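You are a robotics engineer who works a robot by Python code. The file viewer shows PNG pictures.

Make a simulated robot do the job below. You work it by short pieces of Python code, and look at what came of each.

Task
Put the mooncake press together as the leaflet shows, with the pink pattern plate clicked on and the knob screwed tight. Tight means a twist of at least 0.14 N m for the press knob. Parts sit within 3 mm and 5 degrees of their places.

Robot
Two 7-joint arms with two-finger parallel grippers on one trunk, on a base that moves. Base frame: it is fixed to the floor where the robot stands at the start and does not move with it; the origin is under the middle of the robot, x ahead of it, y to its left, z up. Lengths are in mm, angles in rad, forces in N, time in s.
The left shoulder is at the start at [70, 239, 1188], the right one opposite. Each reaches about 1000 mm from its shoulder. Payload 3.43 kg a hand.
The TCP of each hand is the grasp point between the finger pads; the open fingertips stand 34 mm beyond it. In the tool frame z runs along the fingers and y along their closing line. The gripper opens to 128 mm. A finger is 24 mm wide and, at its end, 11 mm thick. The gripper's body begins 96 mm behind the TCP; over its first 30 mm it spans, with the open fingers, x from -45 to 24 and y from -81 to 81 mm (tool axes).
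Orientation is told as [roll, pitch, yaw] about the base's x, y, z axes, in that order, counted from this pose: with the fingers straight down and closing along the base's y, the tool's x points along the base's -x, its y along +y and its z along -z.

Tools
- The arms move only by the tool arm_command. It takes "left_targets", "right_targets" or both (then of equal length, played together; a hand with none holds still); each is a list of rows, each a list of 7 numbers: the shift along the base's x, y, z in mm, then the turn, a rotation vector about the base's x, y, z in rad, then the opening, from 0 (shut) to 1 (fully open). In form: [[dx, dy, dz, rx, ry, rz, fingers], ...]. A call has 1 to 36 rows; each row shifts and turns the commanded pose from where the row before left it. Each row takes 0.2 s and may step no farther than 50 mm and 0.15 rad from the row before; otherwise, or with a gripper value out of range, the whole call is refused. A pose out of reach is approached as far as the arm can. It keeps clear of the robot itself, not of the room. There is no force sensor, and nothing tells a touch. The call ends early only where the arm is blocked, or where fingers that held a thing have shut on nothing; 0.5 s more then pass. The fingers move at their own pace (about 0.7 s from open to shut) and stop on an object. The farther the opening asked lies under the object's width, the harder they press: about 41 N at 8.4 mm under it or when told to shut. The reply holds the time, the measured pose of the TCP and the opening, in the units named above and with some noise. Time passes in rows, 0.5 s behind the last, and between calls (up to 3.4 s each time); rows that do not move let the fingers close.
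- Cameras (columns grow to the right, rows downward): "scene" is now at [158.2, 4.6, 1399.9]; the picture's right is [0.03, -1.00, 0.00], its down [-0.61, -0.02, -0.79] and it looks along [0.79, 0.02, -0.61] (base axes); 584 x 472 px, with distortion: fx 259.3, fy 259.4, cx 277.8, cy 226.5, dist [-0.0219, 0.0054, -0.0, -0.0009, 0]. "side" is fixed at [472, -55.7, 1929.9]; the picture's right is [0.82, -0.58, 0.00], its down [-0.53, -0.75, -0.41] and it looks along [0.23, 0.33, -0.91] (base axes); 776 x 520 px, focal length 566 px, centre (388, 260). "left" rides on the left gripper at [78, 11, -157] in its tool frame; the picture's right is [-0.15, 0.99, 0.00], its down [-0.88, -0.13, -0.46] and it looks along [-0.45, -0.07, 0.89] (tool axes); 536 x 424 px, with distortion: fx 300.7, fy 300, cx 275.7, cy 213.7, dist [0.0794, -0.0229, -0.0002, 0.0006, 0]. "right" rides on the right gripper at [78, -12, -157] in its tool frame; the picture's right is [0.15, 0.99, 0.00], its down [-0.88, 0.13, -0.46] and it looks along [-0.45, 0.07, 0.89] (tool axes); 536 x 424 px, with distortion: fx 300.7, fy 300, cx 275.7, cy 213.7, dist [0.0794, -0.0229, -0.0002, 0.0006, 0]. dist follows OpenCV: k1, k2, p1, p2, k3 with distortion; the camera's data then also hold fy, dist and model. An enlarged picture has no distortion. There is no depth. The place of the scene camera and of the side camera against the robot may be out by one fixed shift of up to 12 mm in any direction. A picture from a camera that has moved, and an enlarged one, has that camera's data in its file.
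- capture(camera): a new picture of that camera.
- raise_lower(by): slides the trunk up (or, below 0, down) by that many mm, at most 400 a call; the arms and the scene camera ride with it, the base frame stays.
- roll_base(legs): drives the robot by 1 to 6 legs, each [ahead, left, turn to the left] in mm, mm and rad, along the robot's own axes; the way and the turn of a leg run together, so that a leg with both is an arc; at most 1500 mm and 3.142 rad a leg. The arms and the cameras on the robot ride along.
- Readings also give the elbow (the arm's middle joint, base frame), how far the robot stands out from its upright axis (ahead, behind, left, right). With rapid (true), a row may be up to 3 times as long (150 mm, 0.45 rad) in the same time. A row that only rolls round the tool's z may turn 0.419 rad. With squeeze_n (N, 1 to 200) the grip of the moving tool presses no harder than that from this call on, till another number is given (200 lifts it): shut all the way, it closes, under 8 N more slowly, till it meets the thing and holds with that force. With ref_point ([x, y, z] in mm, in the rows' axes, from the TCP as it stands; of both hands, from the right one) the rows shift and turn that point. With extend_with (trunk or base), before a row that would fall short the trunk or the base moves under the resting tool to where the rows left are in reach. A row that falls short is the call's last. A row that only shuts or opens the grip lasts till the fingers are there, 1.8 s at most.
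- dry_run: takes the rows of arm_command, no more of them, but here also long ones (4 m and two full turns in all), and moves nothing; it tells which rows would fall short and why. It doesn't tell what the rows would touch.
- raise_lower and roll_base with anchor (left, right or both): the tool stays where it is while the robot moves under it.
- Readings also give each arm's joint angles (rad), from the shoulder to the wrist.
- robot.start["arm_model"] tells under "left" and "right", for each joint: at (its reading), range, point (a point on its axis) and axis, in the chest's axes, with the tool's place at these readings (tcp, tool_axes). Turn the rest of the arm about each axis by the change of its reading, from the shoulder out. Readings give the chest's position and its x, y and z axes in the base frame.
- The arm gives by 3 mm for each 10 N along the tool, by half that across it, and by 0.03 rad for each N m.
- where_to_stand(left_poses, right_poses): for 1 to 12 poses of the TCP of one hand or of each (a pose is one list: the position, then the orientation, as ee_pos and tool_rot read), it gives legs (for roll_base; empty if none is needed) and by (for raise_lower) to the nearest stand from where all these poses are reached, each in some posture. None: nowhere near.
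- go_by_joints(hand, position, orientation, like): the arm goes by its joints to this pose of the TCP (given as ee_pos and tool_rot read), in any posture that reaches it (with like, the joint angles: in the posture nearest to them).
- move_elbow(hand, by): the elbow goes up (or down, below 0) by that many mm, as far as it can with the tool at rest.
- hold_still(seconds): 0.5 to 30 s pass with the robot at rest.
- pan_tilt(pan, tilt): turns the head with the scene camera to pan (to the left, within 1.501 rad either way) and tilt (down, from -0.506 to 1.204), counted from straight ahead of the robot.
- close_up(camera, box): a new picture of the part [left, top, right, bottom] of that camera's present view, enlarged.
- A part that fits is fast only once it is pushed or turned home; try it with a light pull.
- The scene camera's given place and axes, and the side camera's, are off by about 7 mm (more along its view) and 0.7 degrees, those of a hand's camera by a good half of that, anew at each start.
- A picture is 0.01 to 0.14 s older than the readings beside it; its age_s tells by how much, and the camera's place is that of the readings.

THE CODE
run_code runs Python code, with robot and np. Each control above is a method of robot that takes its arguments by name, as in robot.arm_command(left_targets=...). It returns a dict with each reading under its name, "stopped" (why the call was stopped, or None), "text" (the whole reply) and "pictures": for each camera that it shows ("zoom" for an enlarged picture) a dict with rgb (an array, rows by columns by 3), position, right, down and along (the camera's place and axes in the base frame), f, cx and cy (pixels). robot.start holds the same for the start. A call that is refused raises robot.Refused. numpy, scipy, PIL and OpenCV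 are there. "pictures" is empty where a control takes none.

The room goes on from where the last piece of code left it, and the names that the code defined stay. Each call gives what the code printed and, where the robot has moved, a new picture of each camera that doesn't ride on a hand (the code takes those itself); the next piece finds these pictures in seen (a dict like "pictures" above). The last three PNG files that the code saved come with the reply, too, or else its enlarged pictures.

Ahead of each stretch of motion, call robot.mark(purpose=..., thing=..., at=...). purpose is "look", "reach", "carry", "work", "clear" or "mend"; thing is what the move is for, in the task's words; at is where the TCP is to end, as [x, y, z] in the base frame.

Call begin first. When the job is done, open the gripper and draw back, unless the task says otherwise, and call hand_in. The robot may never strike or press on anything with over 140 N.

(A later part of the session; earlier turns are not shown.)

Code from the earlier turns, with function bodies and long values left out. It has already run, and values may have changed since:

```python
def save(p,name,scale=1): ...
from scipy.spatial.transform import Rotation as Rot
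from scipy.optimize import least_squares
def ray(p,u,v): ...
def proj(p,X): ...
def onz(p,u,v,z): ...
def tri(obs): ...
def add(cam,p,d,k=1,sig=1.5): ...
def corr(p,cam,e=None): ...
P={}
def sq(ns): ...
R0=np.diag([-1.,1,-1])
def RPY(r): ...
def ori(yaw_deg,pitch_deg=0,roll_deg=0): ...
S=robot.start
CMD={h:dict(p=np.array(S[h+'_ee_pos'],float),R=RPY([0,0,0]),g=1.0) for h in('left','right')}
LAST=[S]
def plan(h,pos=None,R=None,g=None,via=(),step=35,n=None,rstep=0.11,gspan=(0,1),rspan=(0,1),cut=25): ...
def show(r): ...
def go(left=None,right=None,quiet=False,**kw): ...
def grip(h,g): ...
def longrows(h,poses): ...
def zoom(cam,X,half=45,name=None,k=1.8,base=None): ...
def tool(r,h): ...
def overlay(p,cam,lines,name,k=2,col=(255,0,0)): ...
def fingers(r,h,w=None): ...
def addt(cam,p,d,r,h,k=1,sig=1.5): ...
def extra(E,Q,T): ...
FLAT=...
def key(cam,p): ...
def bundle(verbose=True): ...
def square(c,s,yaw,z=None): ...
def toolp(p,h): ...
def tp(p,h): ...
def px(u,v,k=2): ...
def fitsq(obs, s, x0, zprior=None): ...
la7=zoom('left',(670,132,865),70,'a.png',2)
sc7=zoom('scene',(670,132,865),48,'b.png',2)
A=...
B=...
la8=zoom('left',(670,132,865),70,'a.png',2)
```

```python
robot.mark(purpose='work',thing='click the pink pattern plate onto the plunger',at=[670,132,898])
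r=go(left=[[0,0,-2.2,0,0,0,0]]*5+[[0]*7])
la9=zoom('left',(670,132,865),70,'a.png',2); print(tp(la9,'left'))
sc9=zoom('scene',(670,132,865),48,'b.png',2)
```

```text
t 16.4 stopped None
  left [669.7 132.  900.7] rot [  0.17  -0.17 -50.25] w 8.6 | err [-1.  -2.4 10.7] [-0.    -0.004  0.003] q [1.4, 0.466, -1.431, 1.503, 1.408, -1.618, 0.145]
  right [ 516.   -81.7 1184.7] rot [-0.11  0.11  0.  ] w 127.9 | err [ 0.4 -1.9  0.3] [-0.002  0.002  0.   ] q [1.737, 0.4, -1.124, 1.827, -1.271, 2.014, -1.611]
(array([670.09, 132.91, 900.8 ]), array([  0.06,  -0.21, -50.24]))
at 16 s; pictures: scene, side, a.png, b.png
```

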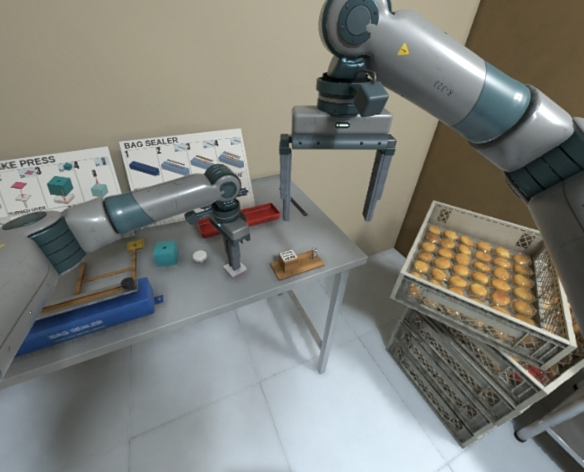

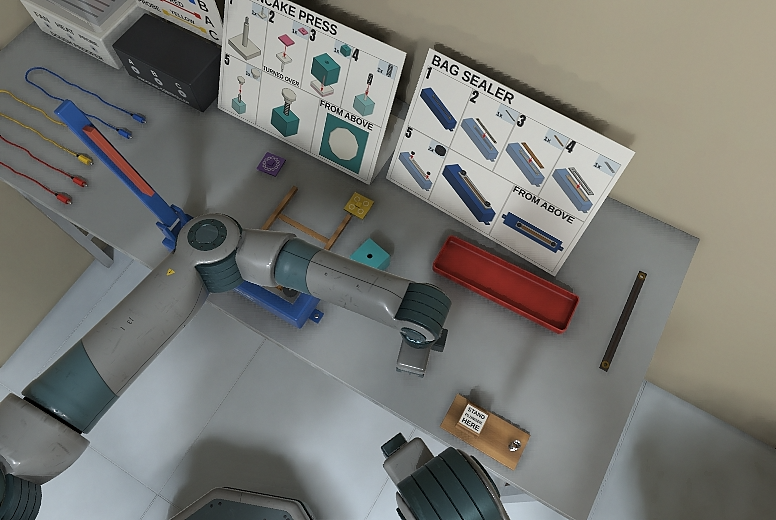

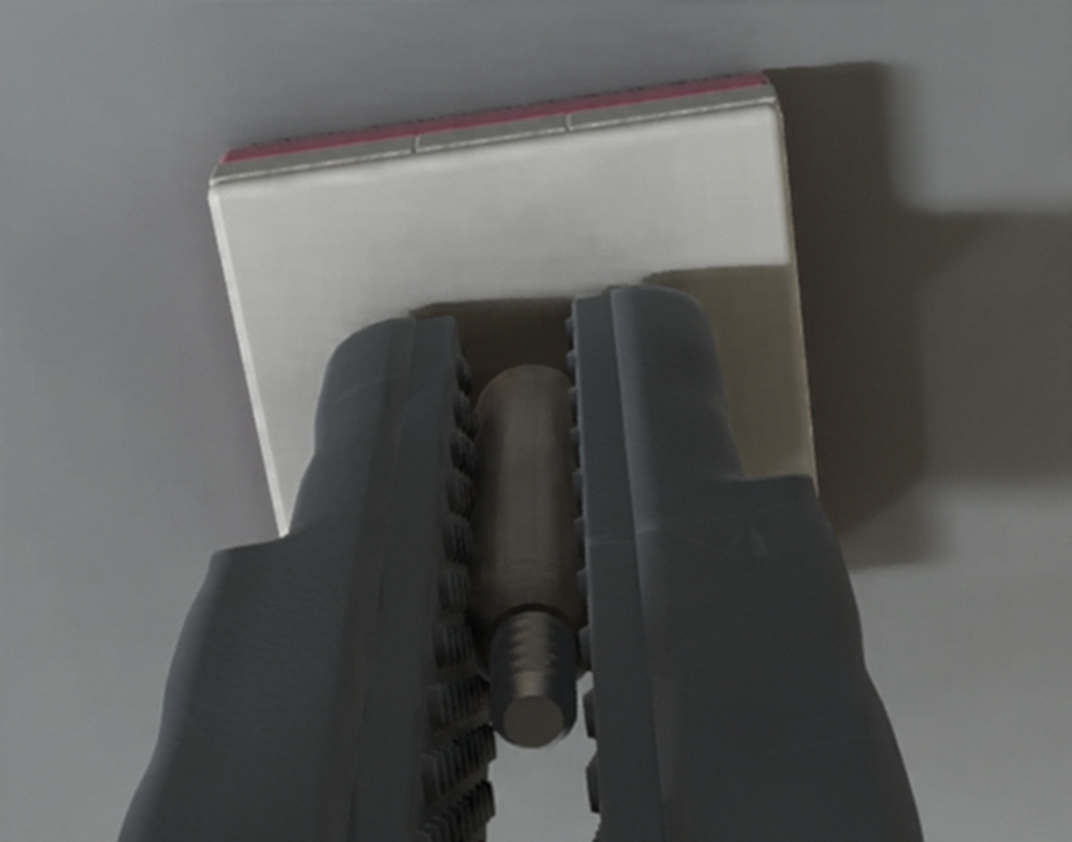

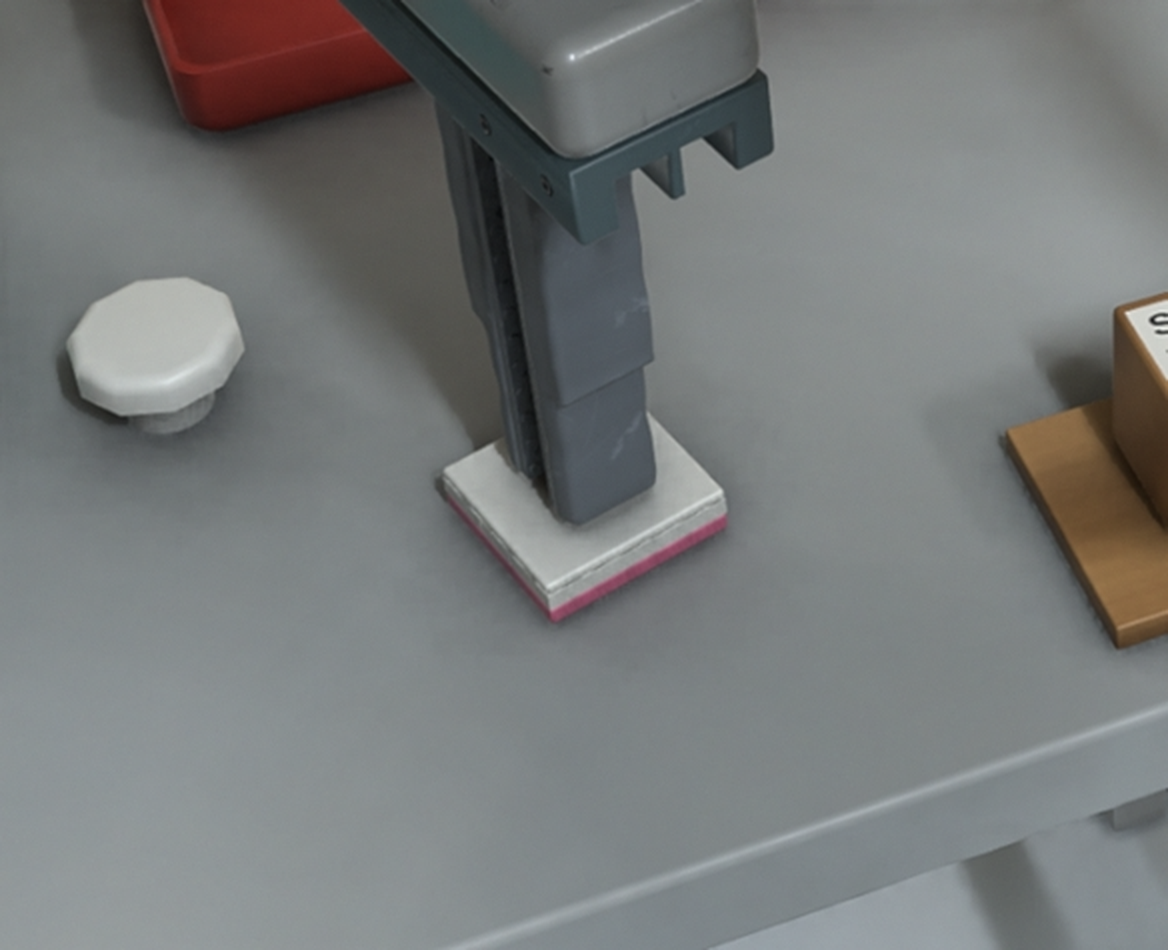

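```python
robot.mark(purpose='carry',thing='plunger with the pink plate to the stand',at=[679,-22,955])
r=go(left=plan('left',CMD['left']['p']+[0,0,30],n=4))
sc10=zoom('scene',(670,132,875),48,'b.png',2)
for pit in(-45,-50,-55,-60):
    O=ori(24,pit)
    print(pit,robot.dry_run(right_targets=longrows('right',[((620,-140,950),O),((700,-104,895),O),((700,-104,1020),O),((665,-28,1020),O),((660,-30,905),O)]))['text'])
AM=S['arm_model']
def fk(h,q):
    m=AM[h]; T=np.eye(4); pts=[]
    for i in range(7):
        a=np.array(m['axis'][i]);p=np.array(m['point'][i]);pts.append((T@np.r_[p,1])[:3])
        Rm=Rot.from_rotvec(a/np.linalg.norm(a)*(q[i]-m['at'][i])).as_matrix();Ti=np.eye(4);Ti[:3,:3]=Rm;Ti[:3,3]=p-Rm@p;T=T@Ti
    C=np.array(LAST[0]['chest axes']).T; c=np.array(LAST[0]['chest position'])
    return c+C@(T@np.r_[m['tcp'],1])[:3], C@T[:3,:3]@np.array(m['tool_axes']).T,[c+C@p for p in pts]
def ik(h,pos,R,q0,ez=None):
    Mt=R.as_matrix()@R0
    def res(q):
        t,M,pp=fk(h,q); o=list(t-pos)+list(300*Rot.from_matrix(M@Mt.T).as_rotvec())+list(0.5*(q-np.array(q0)))
        if ez is not None:o.append(0.3*(pp[3][2]-ez))
        return o
    s=least_squares(res,q0); return s.x,fk(h,s.x)[2][3],np.linalg.norm(s.fun[:6])
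for ez in(1200,1100,1000,900,820):
    print(ez,*ik('right',np.array([660,-30,905]),ori(24,-60),[1.2,.3,-1.2,1.9,-2.3,1.0,-1],ez))
```

```text
t 17.8 stopped None
  left [670.  133.5 922.3] rot [  0.    -0.06 -50.31] w 8.6 | err [-0.8 -0.9  2.3] [-0.001 -0.001  0.002] q [1.428, 0.468, -1.412, 1.511, 1.433, -1.651, 0.148]
  right [ 515.8  -80.9 1184.9] rot [-0.11  0.11  0.  ] w 127.9 | err [ 0.2 -1.1  0.5] [-0.002  0.002  0.   ] q [1.737, 0.401, -1.124, 1.831, -1.267, 2.014, -1.607]
-45 every row is in reach
-50 every row is in reach
-55 every row is in reach
-60 right hand would fall short: row 5 (row 5: joint 5 at its end (1 is at the shoulder); short by 30.0 mm and 0.017 rad; another posture of the arm reaches the last pose; with extend_with the robot looks for a place from which the rows are in reach)
1200 [ 1.647  0.446 -2.177  2.074 -3.035  1.063 -1.216] [ 470.555 -401.327 1199.988] 0.001936376215641236
1100 [ 1.355  0.56  -1.794  2.074 -2.983  1.109 -1.603] [ 441.81  -440.933 1099.998] 0.0010704845123136835
1000 [ 1.035  0.565 -1.388  2.074 -2.956  1.167 -1.966] [ 401.037 -442.684 1000.009] 0.0009002839693145865
900 [ 0.714  0.448 -0.968  2.074 -2.954  1.238 -2.362] [ 346.626 -401.512  900.024] 0.0015407703825093665
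820 [ 0.456  0.194 -0.578  2.074 -2.987  1.314 -2.811] [ 282.983 -305.24   820.064] 0.003243350569637973
at 18 s; pictures: scene, side, b.png
```

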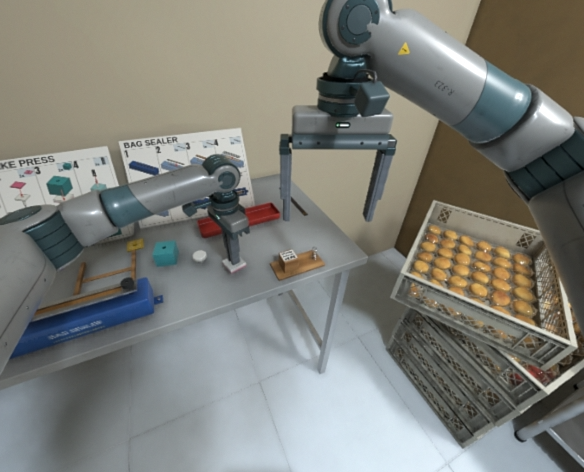

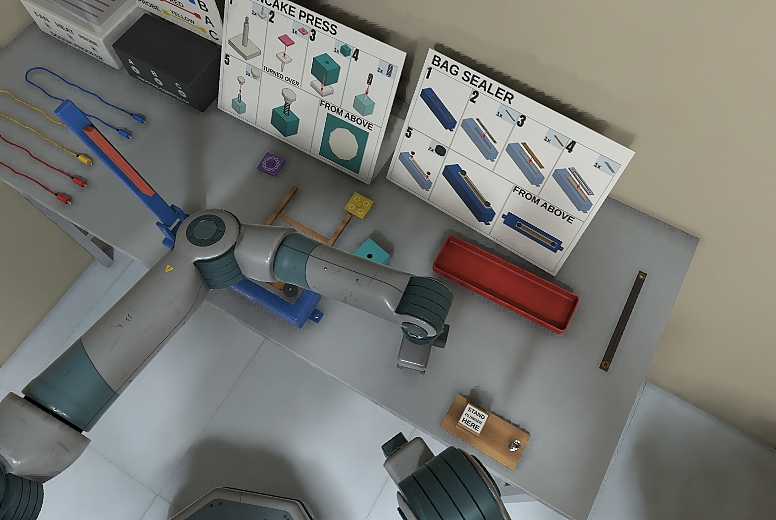

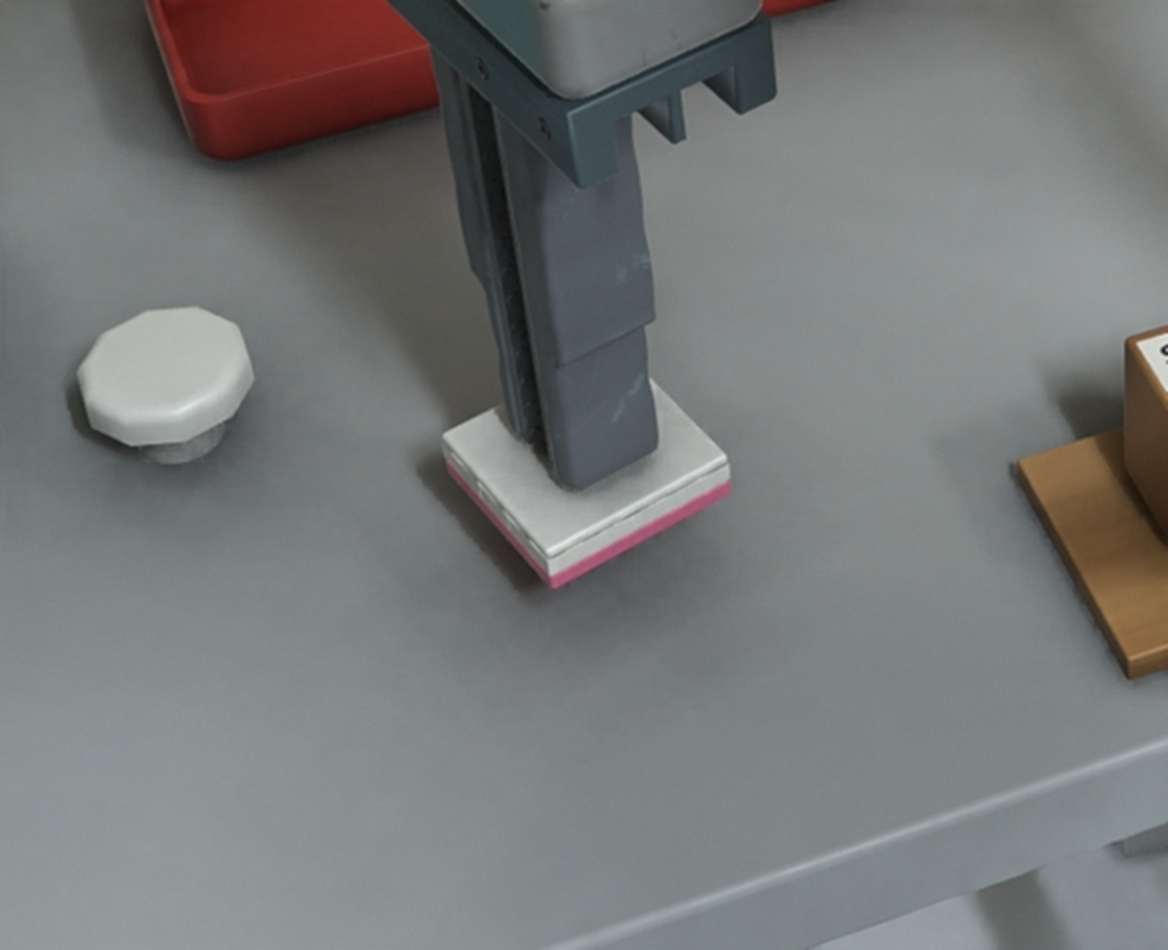

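```python
OR=ori(24,-53)
c=CMD['left']['p']
Lr=plan('left',(679.3,-21,966),ori(-66.1),via=[(c[0],c[1]-10,980),(679.3,-10,980)],n=12,cut=40)
Rr=plan('right',(626,-137,950),OR,0.32,via=[(570,-160,1060)],n=12,cut=100)
print(robot.dry_run(left_targets=Lr,right_targets=Rr)['text'])
robot.mark(purpose='carry',thing='plunger with the pink plate to the stand',at=[679,-22,955])
r=go(left=Lr,right=Rr); r11=r
la11=zoom('left',(679,-22,915),80,'a.png',2); print(tp(la11,'left'))
sc11=zoom('scene',(685,-45,905),48,'b.png',2)
rc11=zoom('right',(690,-55,900),130,'c.png',2)
```

```text
every row is in reach
t 21.5 stopped None
  left [677.9 -22.4 967.8] rot [ -0.06   0.11 -66.  ] w 8.6 | err [-1.4 -1.4  1.8] [0.001 0.002 0.002] q [1.52, 0.138, -1.419, 1.272, 1.477, -1.691, -0.026]
  right [ 627.  -137.4  949.8] rot [ -0.23 -52.83  24.12] w 42.8 | err [ 1.  -0.4 -0.2] [-0.003  0.002 -0.001] q [1.262, 0.852, -1.482, 2.274, -2.651, 1.134, -1.967]
(array([676.99, -22.11, 969.53]), array([ -0.17,   0.1 , -65.89]))
at 22 s; pictures: scene, side, a.png, b.png, c.png
```

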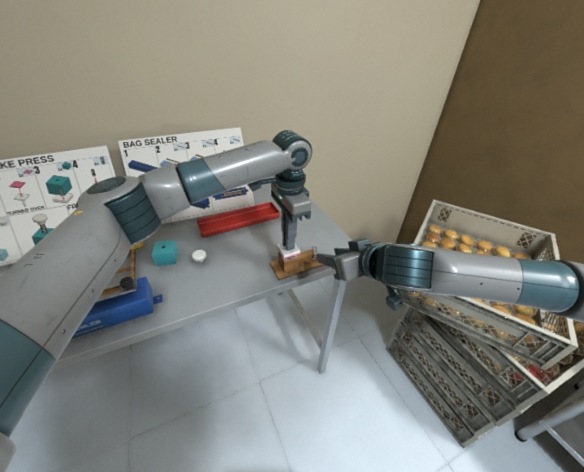

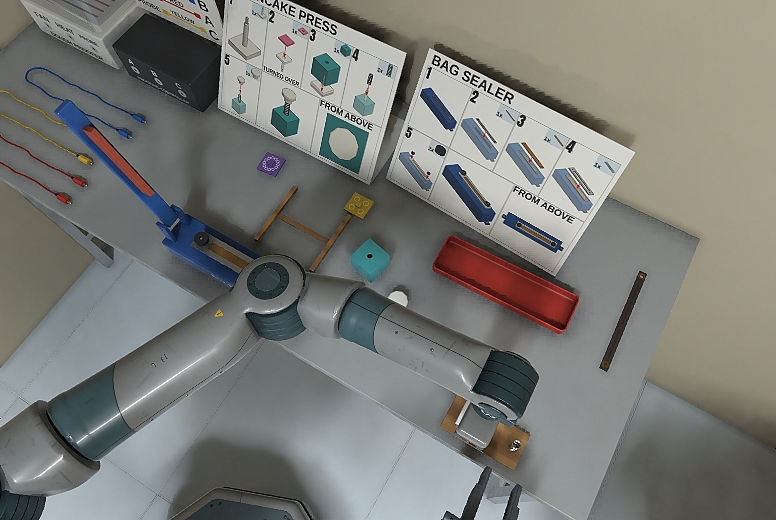

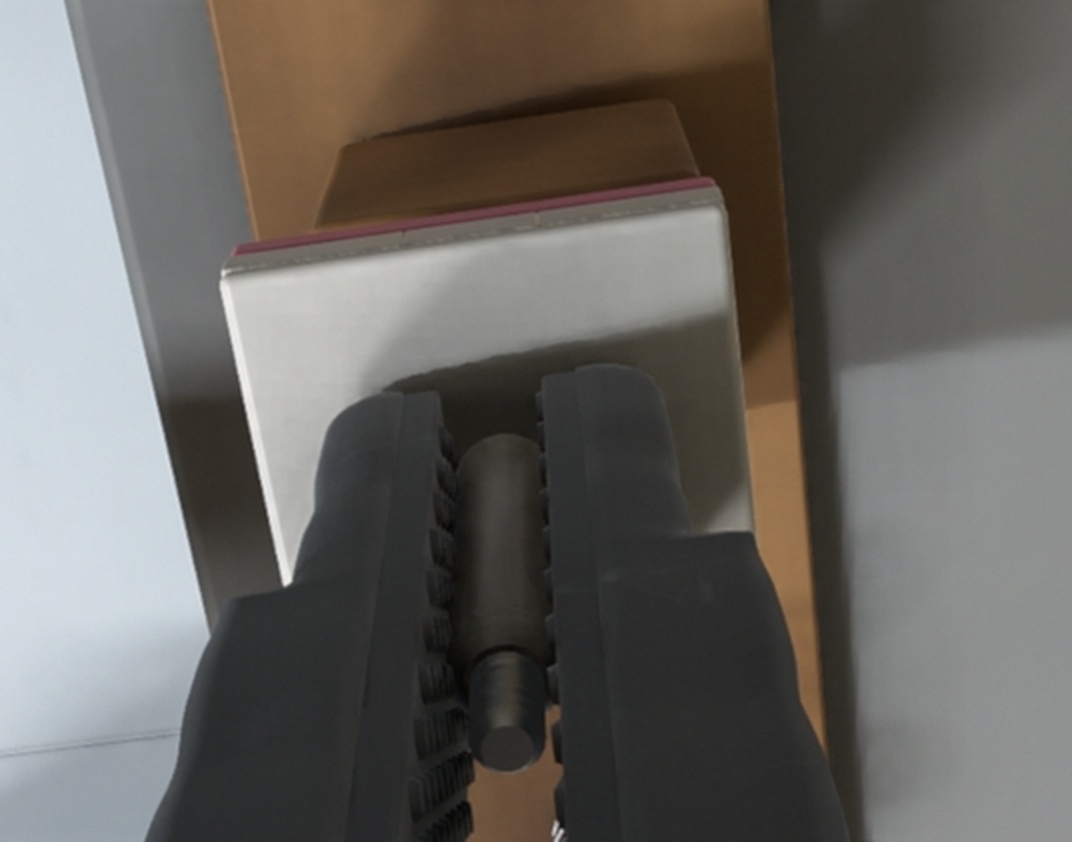

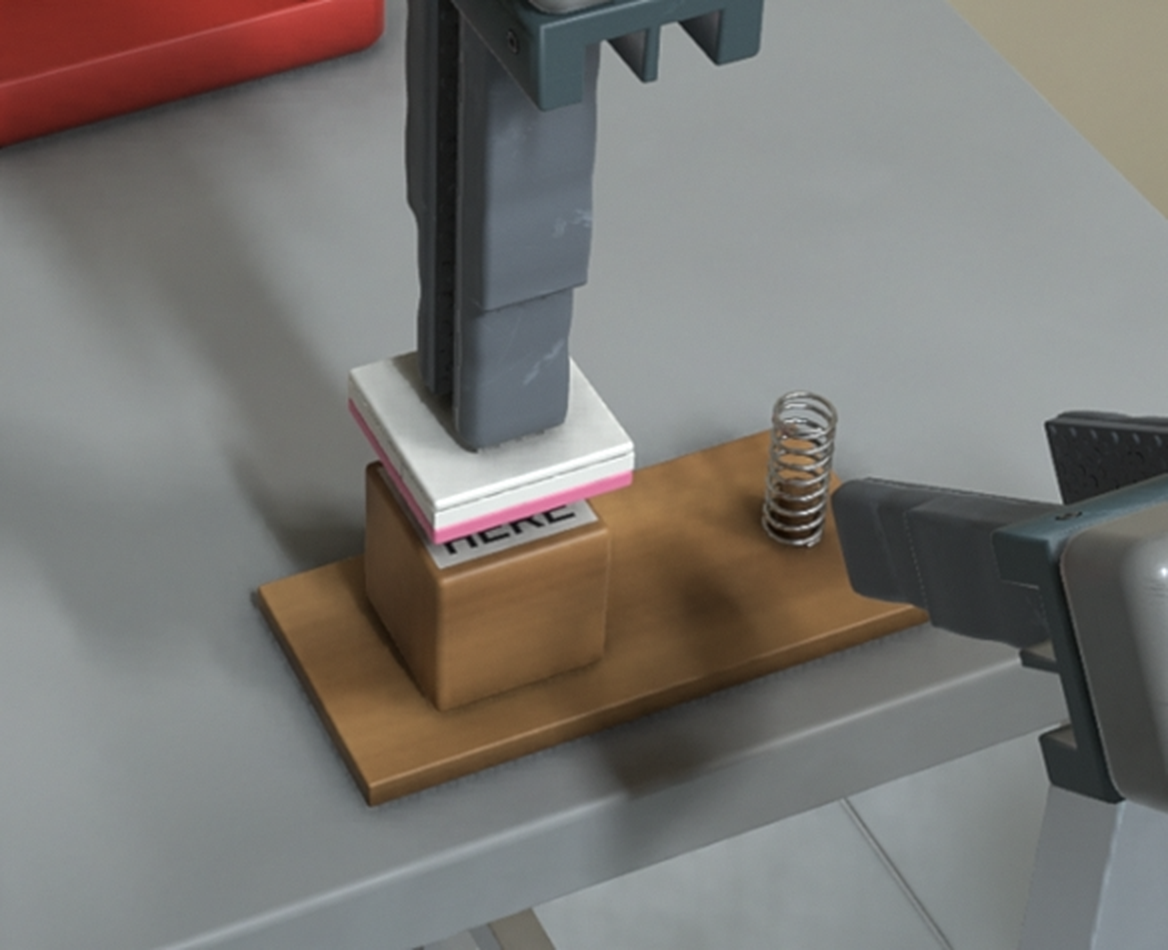

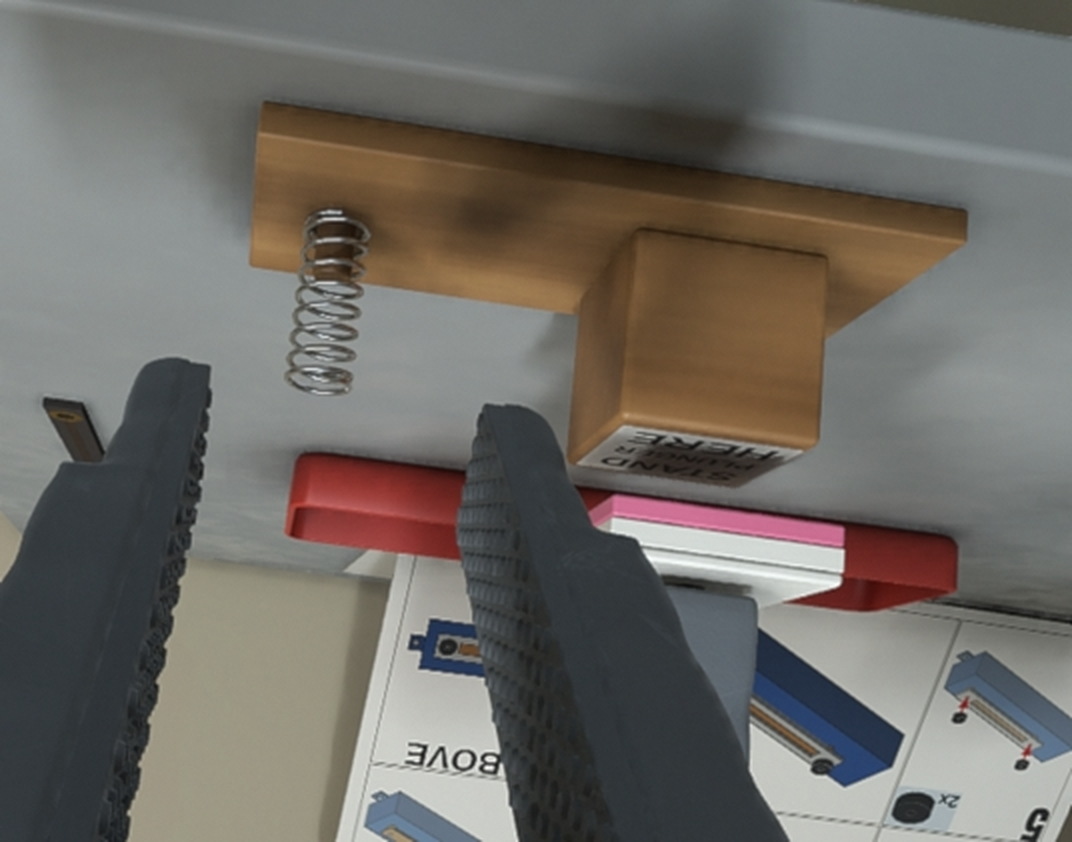

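```python
add('right',rc11,{'b3':(258,131),'b4':(966,241),'lab3':(626,426),'lab4':(808,451),'lab2':(580,463),'spr_top':(320,378),'spr_bot':(336,222),'kb1':(638,228),'kb2':(828,255),'h11C':(609,495),'h11D':(845,526)},2,1.2)
add('scene',sc11,{'b1':(258,590),'b4':(369,790),'lab3':(597,520),'lab4':(440,568),'spr_top':(806,408),'spr_bot':(793,530),'kb1':(606,657),'kb2':(440,710),'h11D':(436,545),'h11C':(634,483),'h11A':(348,410)},2,1.5)
add('left',la11,{'kb2':(341,146),'h11D':(236,245),'h11A':(712,176)},2,2)
bundle(False)
for s in FLAT[:4]: sq(s[:4])
print({n:P[n].round(1) for n in['spr_top','spr_bot','kb1','kb2','h11A','h11C','h11D','knob']})
# idx1 = near-right, 2 = near-left, 3 = far-left
kb=fitsq([('left',la11,2,341,146),('left',la11,3,670,97),('scene',sc11,2,440,710),('scene',sc11,1,606,657),('right',rc11,1,638,228),('right',rc11,2,828,255)],42,[679,-22,860,-66]);print(kb)
pl=fitsq([('left',la11,2,236,245),('left',la11,3,712,176),('scene',sc11,2,436,545),('scene',sc11,1,634,483),('right',rc11,1,609,495),('right',rc11,2,845,526)],48,[679,-22,917,-66]);print(pl,kb[0]-pl[0])
```

```text
side [ 1.374 -0.208  1.878] [-0.098  0.006  0.484]
scene [  5.206  -4.63  -14.826] [-0.238  0.514  0.538]
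left [-0.486  2.42   6.412] [-0.058 -0.15  -0.304]
right [ 0.329 -0.006 -1.335] [-0.216 -0.522  0.037]
res scene knob [-0.805  2.27 ]
rms 0.4905602541794662
pinkA centre [670.1 132.  854.9] sides [48.5 48.2 48.2 48.7] ang [39.3 39.4 39.9 39.7]
plA centre [619.5 242.  857.1] sides [48.4 48.3 48.4 48.3] ang [33.9 33.8 33.9 33.7]
hA centre [712.4 344.6 896.6] sides [56.1 56.9 56.  56.1] ang [11.8 11.3 11.  11.3]
lab1 centre [678.8 -22.5 903.4] sides [39.3 35.7 39.7 35.8] ang [23.9 24.1 24.  23.4]
{'spr_top': array([ 713.5, -100. ,  897.7]), 'spr_bot': array([ 714.6, -100. ,  858.4]), 'kb1': array([667.7, -51.5, 860.8]), 'kb2': array([650.9, -12.2, 860.1]), 'h11A': array([687.8,   9.2, 921.2]), 'h11C': array([665. , -55.3, 920.9]), 'h11D': array([644.2, -10.6, 920.9]), 'knob': array([707.6, 242.9, 871.1])}
(array([678.686, -22.751, 860.085, -65.443]), array([ 0.7,  1.3, -0.3,  0.2,  0.5,  0.6, -2. ,  0.3,  1. , -0.1,  0.3,  0.4]))
(array([676.025, -22.769, 920.826, -65.331]), array([ 0.3,  2. ,  0.6, -0.5,  1. , -0.1, -0.8,  0.1,  3.5, -0.3,  0.1, -0.2])) [  2.661   0.018 -60.741  -0.112]
at 22 s; pictures: none, as the robot has not moved
```

```python
c=CMD['left']['p']
r=go(left=plan('left',c+[2.2,-0.2,-15.5],via=[c+[2.2,-0.2,-7]],n=4))
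la12=zoom('left',(679,-22,915),80,'a.png',2); print(tp(la12,'left'))
sc12=zoom('scene',(685,-45,905),48,'b.png',2)
rc12=zoom('right',(679,-22,895),60,'c.png',2)
```

```text
t 22.7 stopped None
  left [679.8 -21.  952.1] rot [ -0.06   0.11 -66.  ] w 8.6 | err [-1.7  0.2  1.6] [0.001 0.002 0.002] q [1.499, 0.138, -1.426, 1.264, 1.459, -1.674, -0.037]
  right [ 627.  -137.3  949.9] rot [ -0.23 -53.    24.29] w 42.8 | err [ 1.  -0.3 -0.1] [-0.002 -0.001  0.002] q [1.264, 0.852, -1.482, 2.274, -2.651, 1.134, -1.967]
(array([679.88, -21.36, 954.29]), array([ -0.14,   0.05, -65.77]))
at 23 s; pictures: scene, side, a.png, b.png, c.png
```

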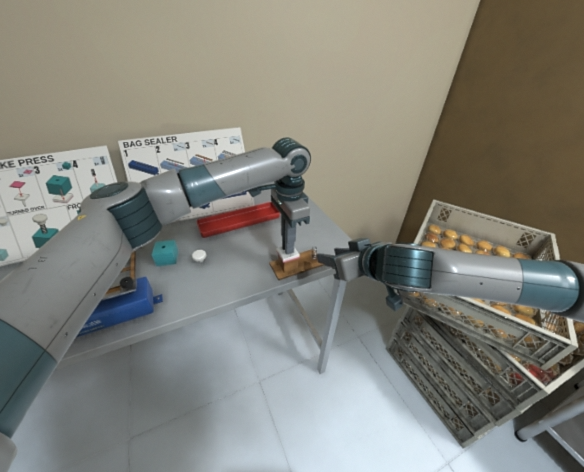

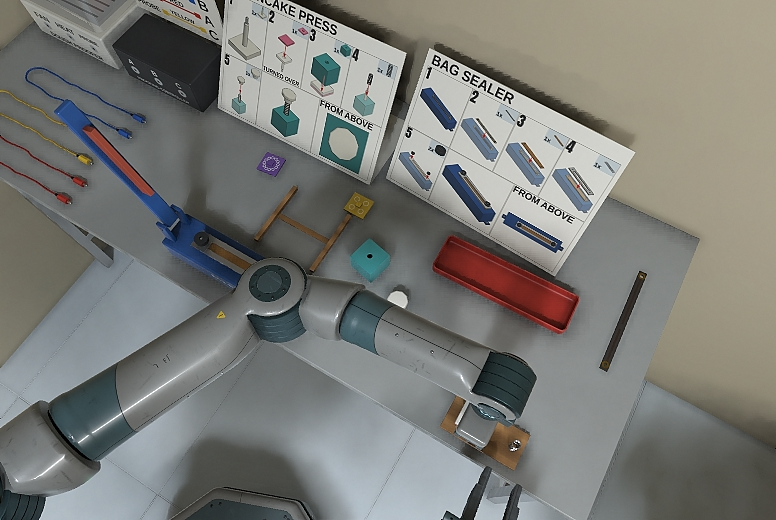

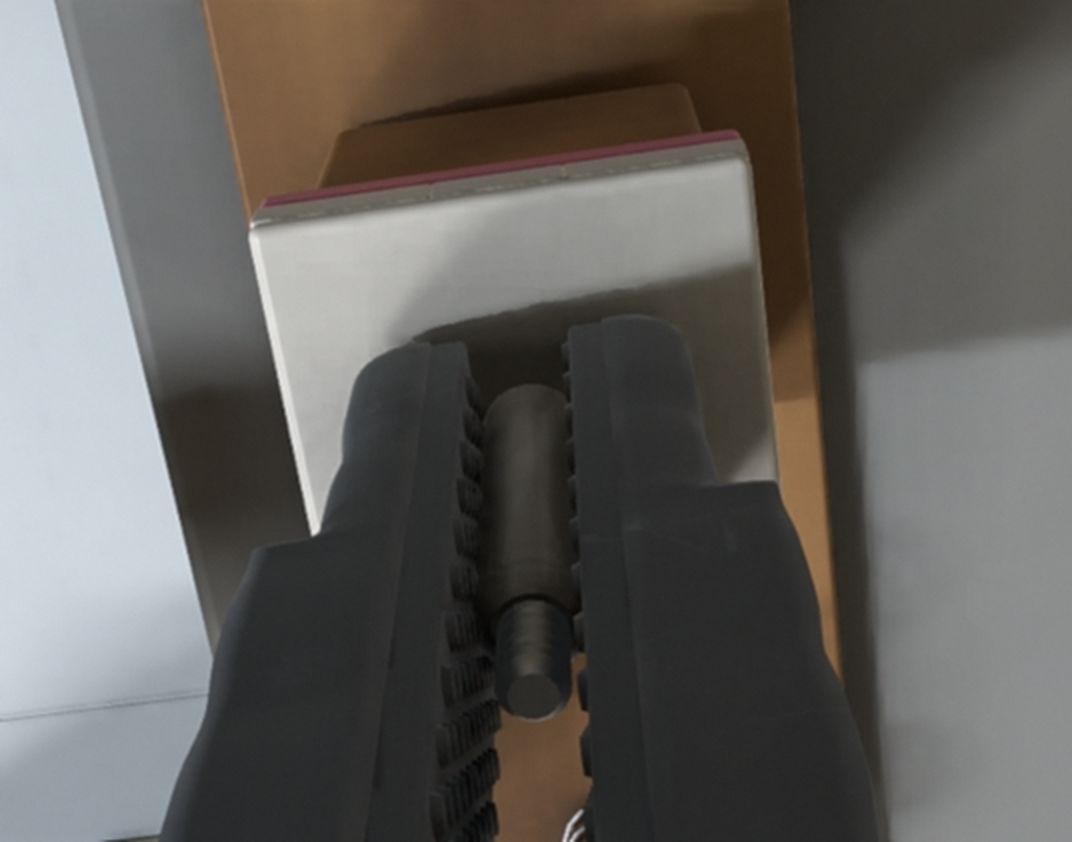

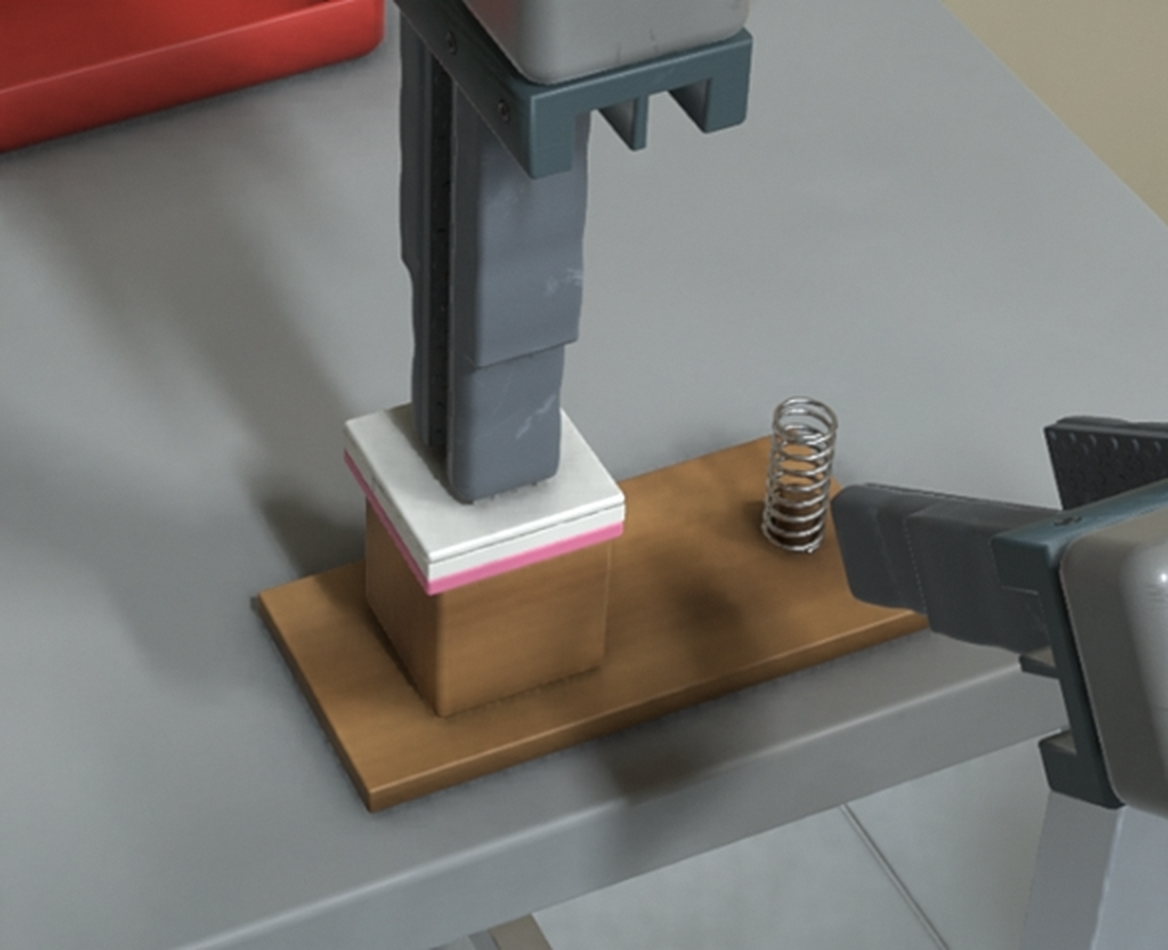

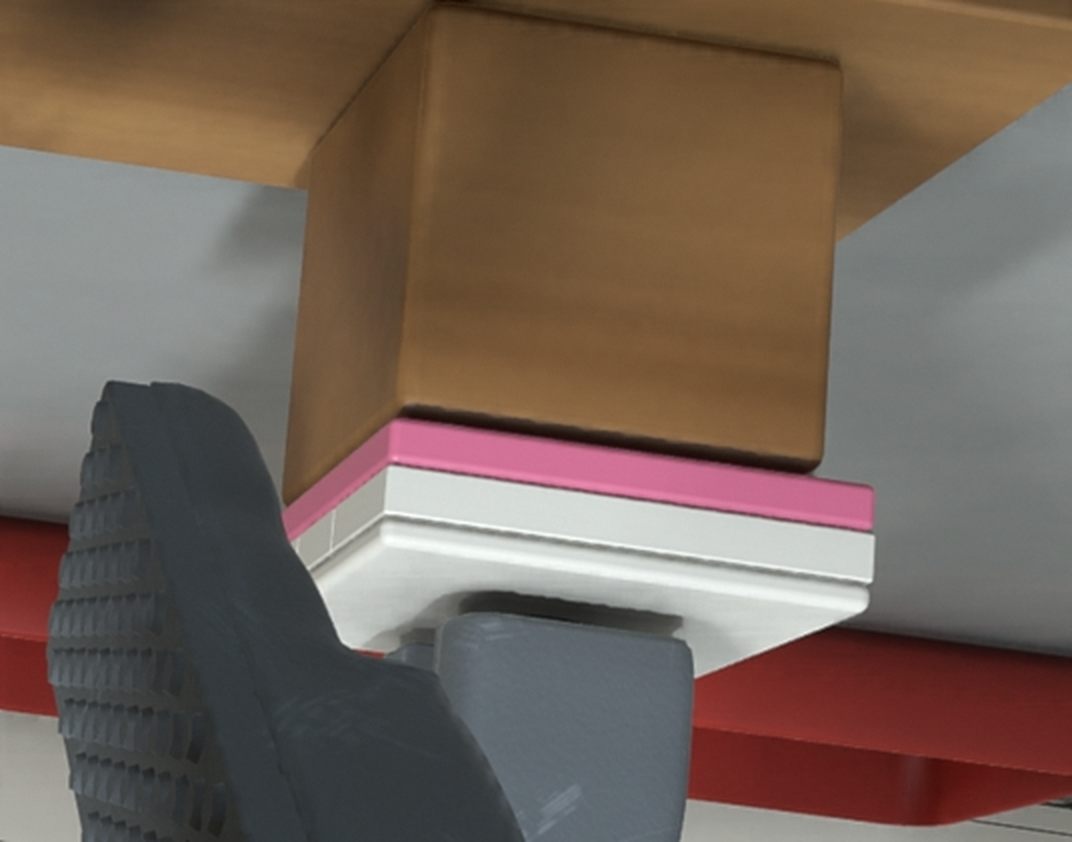

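```python
kb=fitsq([('left',la12,2,340,131),('left',la12,3,687,82),('scene',sc12,2,440,717),('scene',sc12,1,606,663),('right',rc12,1,433,4),('right',rc12,2,843,62)],42,[679,-22,860,-66]);print(kb)
pl=fitsq([('left',la12,2,265,198),('left',la12,3,738,129),('scene',sc12,2,430,596),('scene',sc12,1,624,534),('right',rc12,1,394,418),('right',rc12,2,876,485)],48,[679,-22,917,-66]);print(pl,kb[0]-pl[0])
d=(kb[0]-pl[0])[:2]*0.8
r=go(left=[[float(d[0]),float(d[1]),-0.7,0,0,0,0],[0,0,-1.0,0,0,0,0],[0,0,-1.0,0,0,0,0]])
rc13=zoom('right',(679,-22,895),60,'a.png',2)
```

```text
(array([679.15 , -23.183, 860.104, -66.09 ]), array([ 0.4, -0.7, -1.9, -0.5,  0.9, -1. , -1.3, -0.1,  1.4, -0.9, -2.6,  0.9]))
(array([678.432, -22.102, 904.843, -66.186]), array([-0.4, -2.1, -0.8, -0.2,  1.2, -1.2,  0.5,  0.1,  0.2, -0.3, -1.8,  0.5])) [  0.718  -1.081 -44.738   0.097]
t 23.3 stopped None
  left [679.9 -23.5 953.4] rot [  0.     0.11 -66.  ] w 8.6 | err [-2.2 -1.4  5.6] [0.002 0.001 0.002] q [1.497, 0.134, -1.428, 1.257, 1.457, -1.674, -0.038]
  right [ 626.8 -137.2  950.1] rot [ -0.34 -53.    24.29] w 42.8 | err [ 0.8 -0.2  0.1] [-0.003 -0.002  0.   ] q [1.262, 0.852, -1.482, 2.272, -2.651, 1.133, -1.967]
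at 23 s; pictures: scene, side, a.png
```

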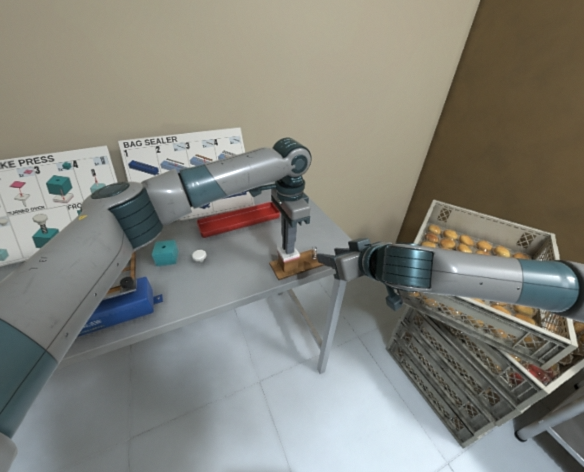

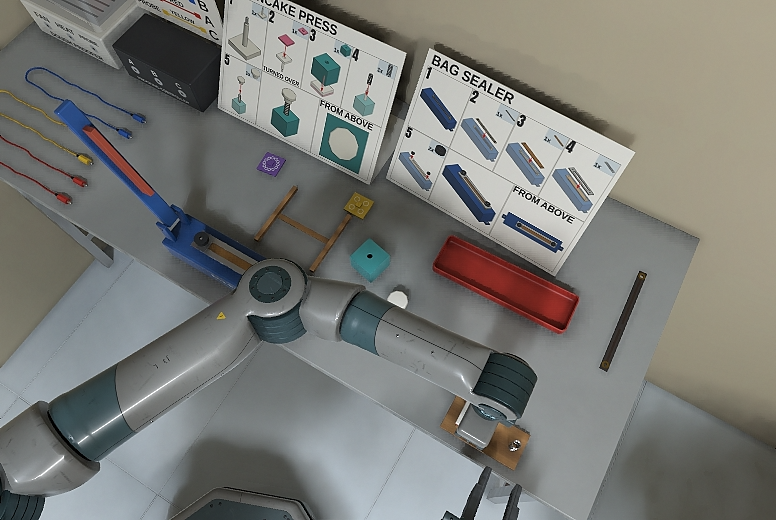

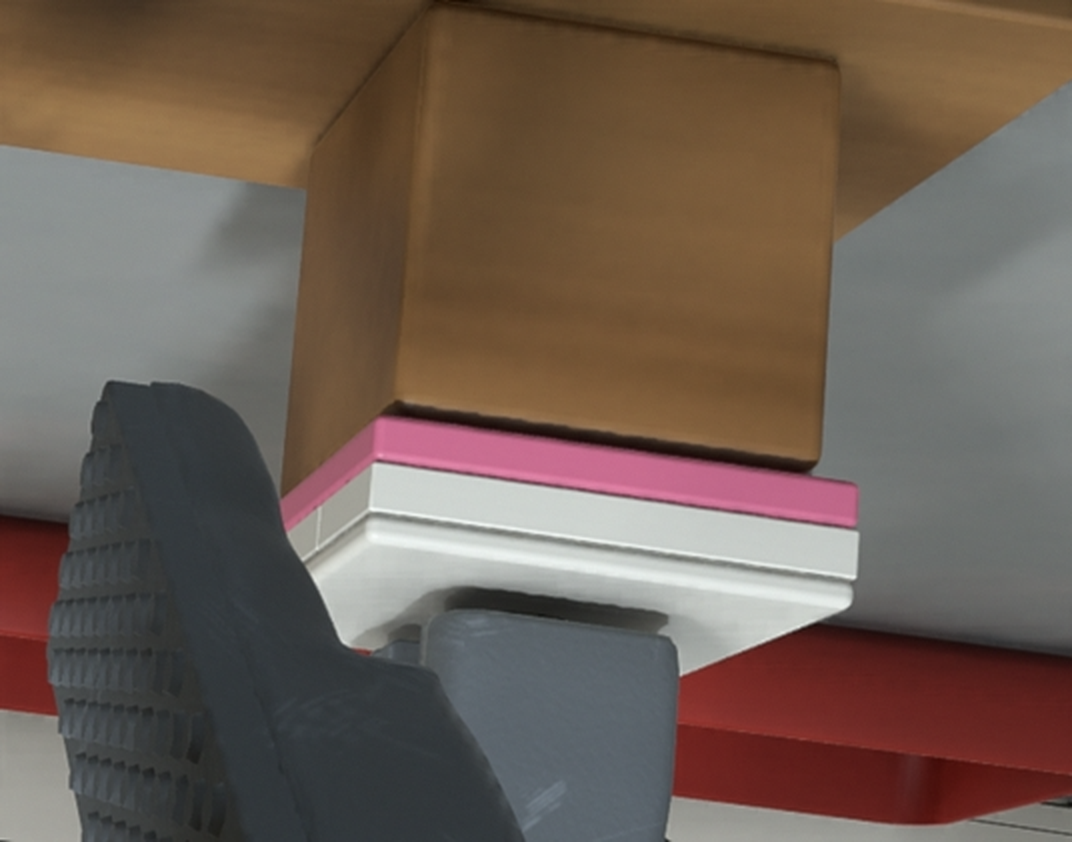

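```python
robot.mark(purpose='clear',thing='plunger',at=[681,-22,1030])
r=go(left=[[0,0,2.5,0,0,0,0],[0,0,0,0,0,0,0.35]],quiet=True)
c=CMD['left']['p']
robot.mark(purpose='reach',thing='press housing',at=[712,345,906])
r=go(left=plan('left',(712.6,344.8,960),ori(-78.7),0.66,via=[(c[0],c[1],1040),(712.6,300,1010)],step=38,cut=30,rspan=(0.2,1),gspan=(0,0.4)))
r14=r
la14=zoom('left',(712,345,890),100,'a.png',2); print(tp(la14,'left'))
lb14=zoom('left',P['knob'],50,'b.png',2)
rc14=zoom('right',(679,-22,930),80,'c.png',2)
sc14=zoom('scene',(685,-45,915),48); sd14=zoom('side',(690,-50,915),64)
```

```text
t 28.5 stopped None
  left [711.3 345.2 960.5] rot [ -0.17  -0.11 -78.27] w 84.6 | err [-1.3  0.4  0.5] [-0.003  0.003  0.008] q [1.489, 0.733, -1.384, 1.326, 1.48, -1.679, -0.785]
  right [ 625.5 -135.9  950.3] rot [ -0.29 -52.88  24.35] w 42.8 | err [-0.5  1.1  0.3] [-0.004  0.001  0.002] q [1.269, 0.852, -1.494, 2.272, -2.655, 1.127, -1.96]
(array([711.93, 344.27, 962.06]), array([ -0.23,  -0.21, -78.21]))
at 29 s; pictures: scene, side, a.png, b.png, c.png
```

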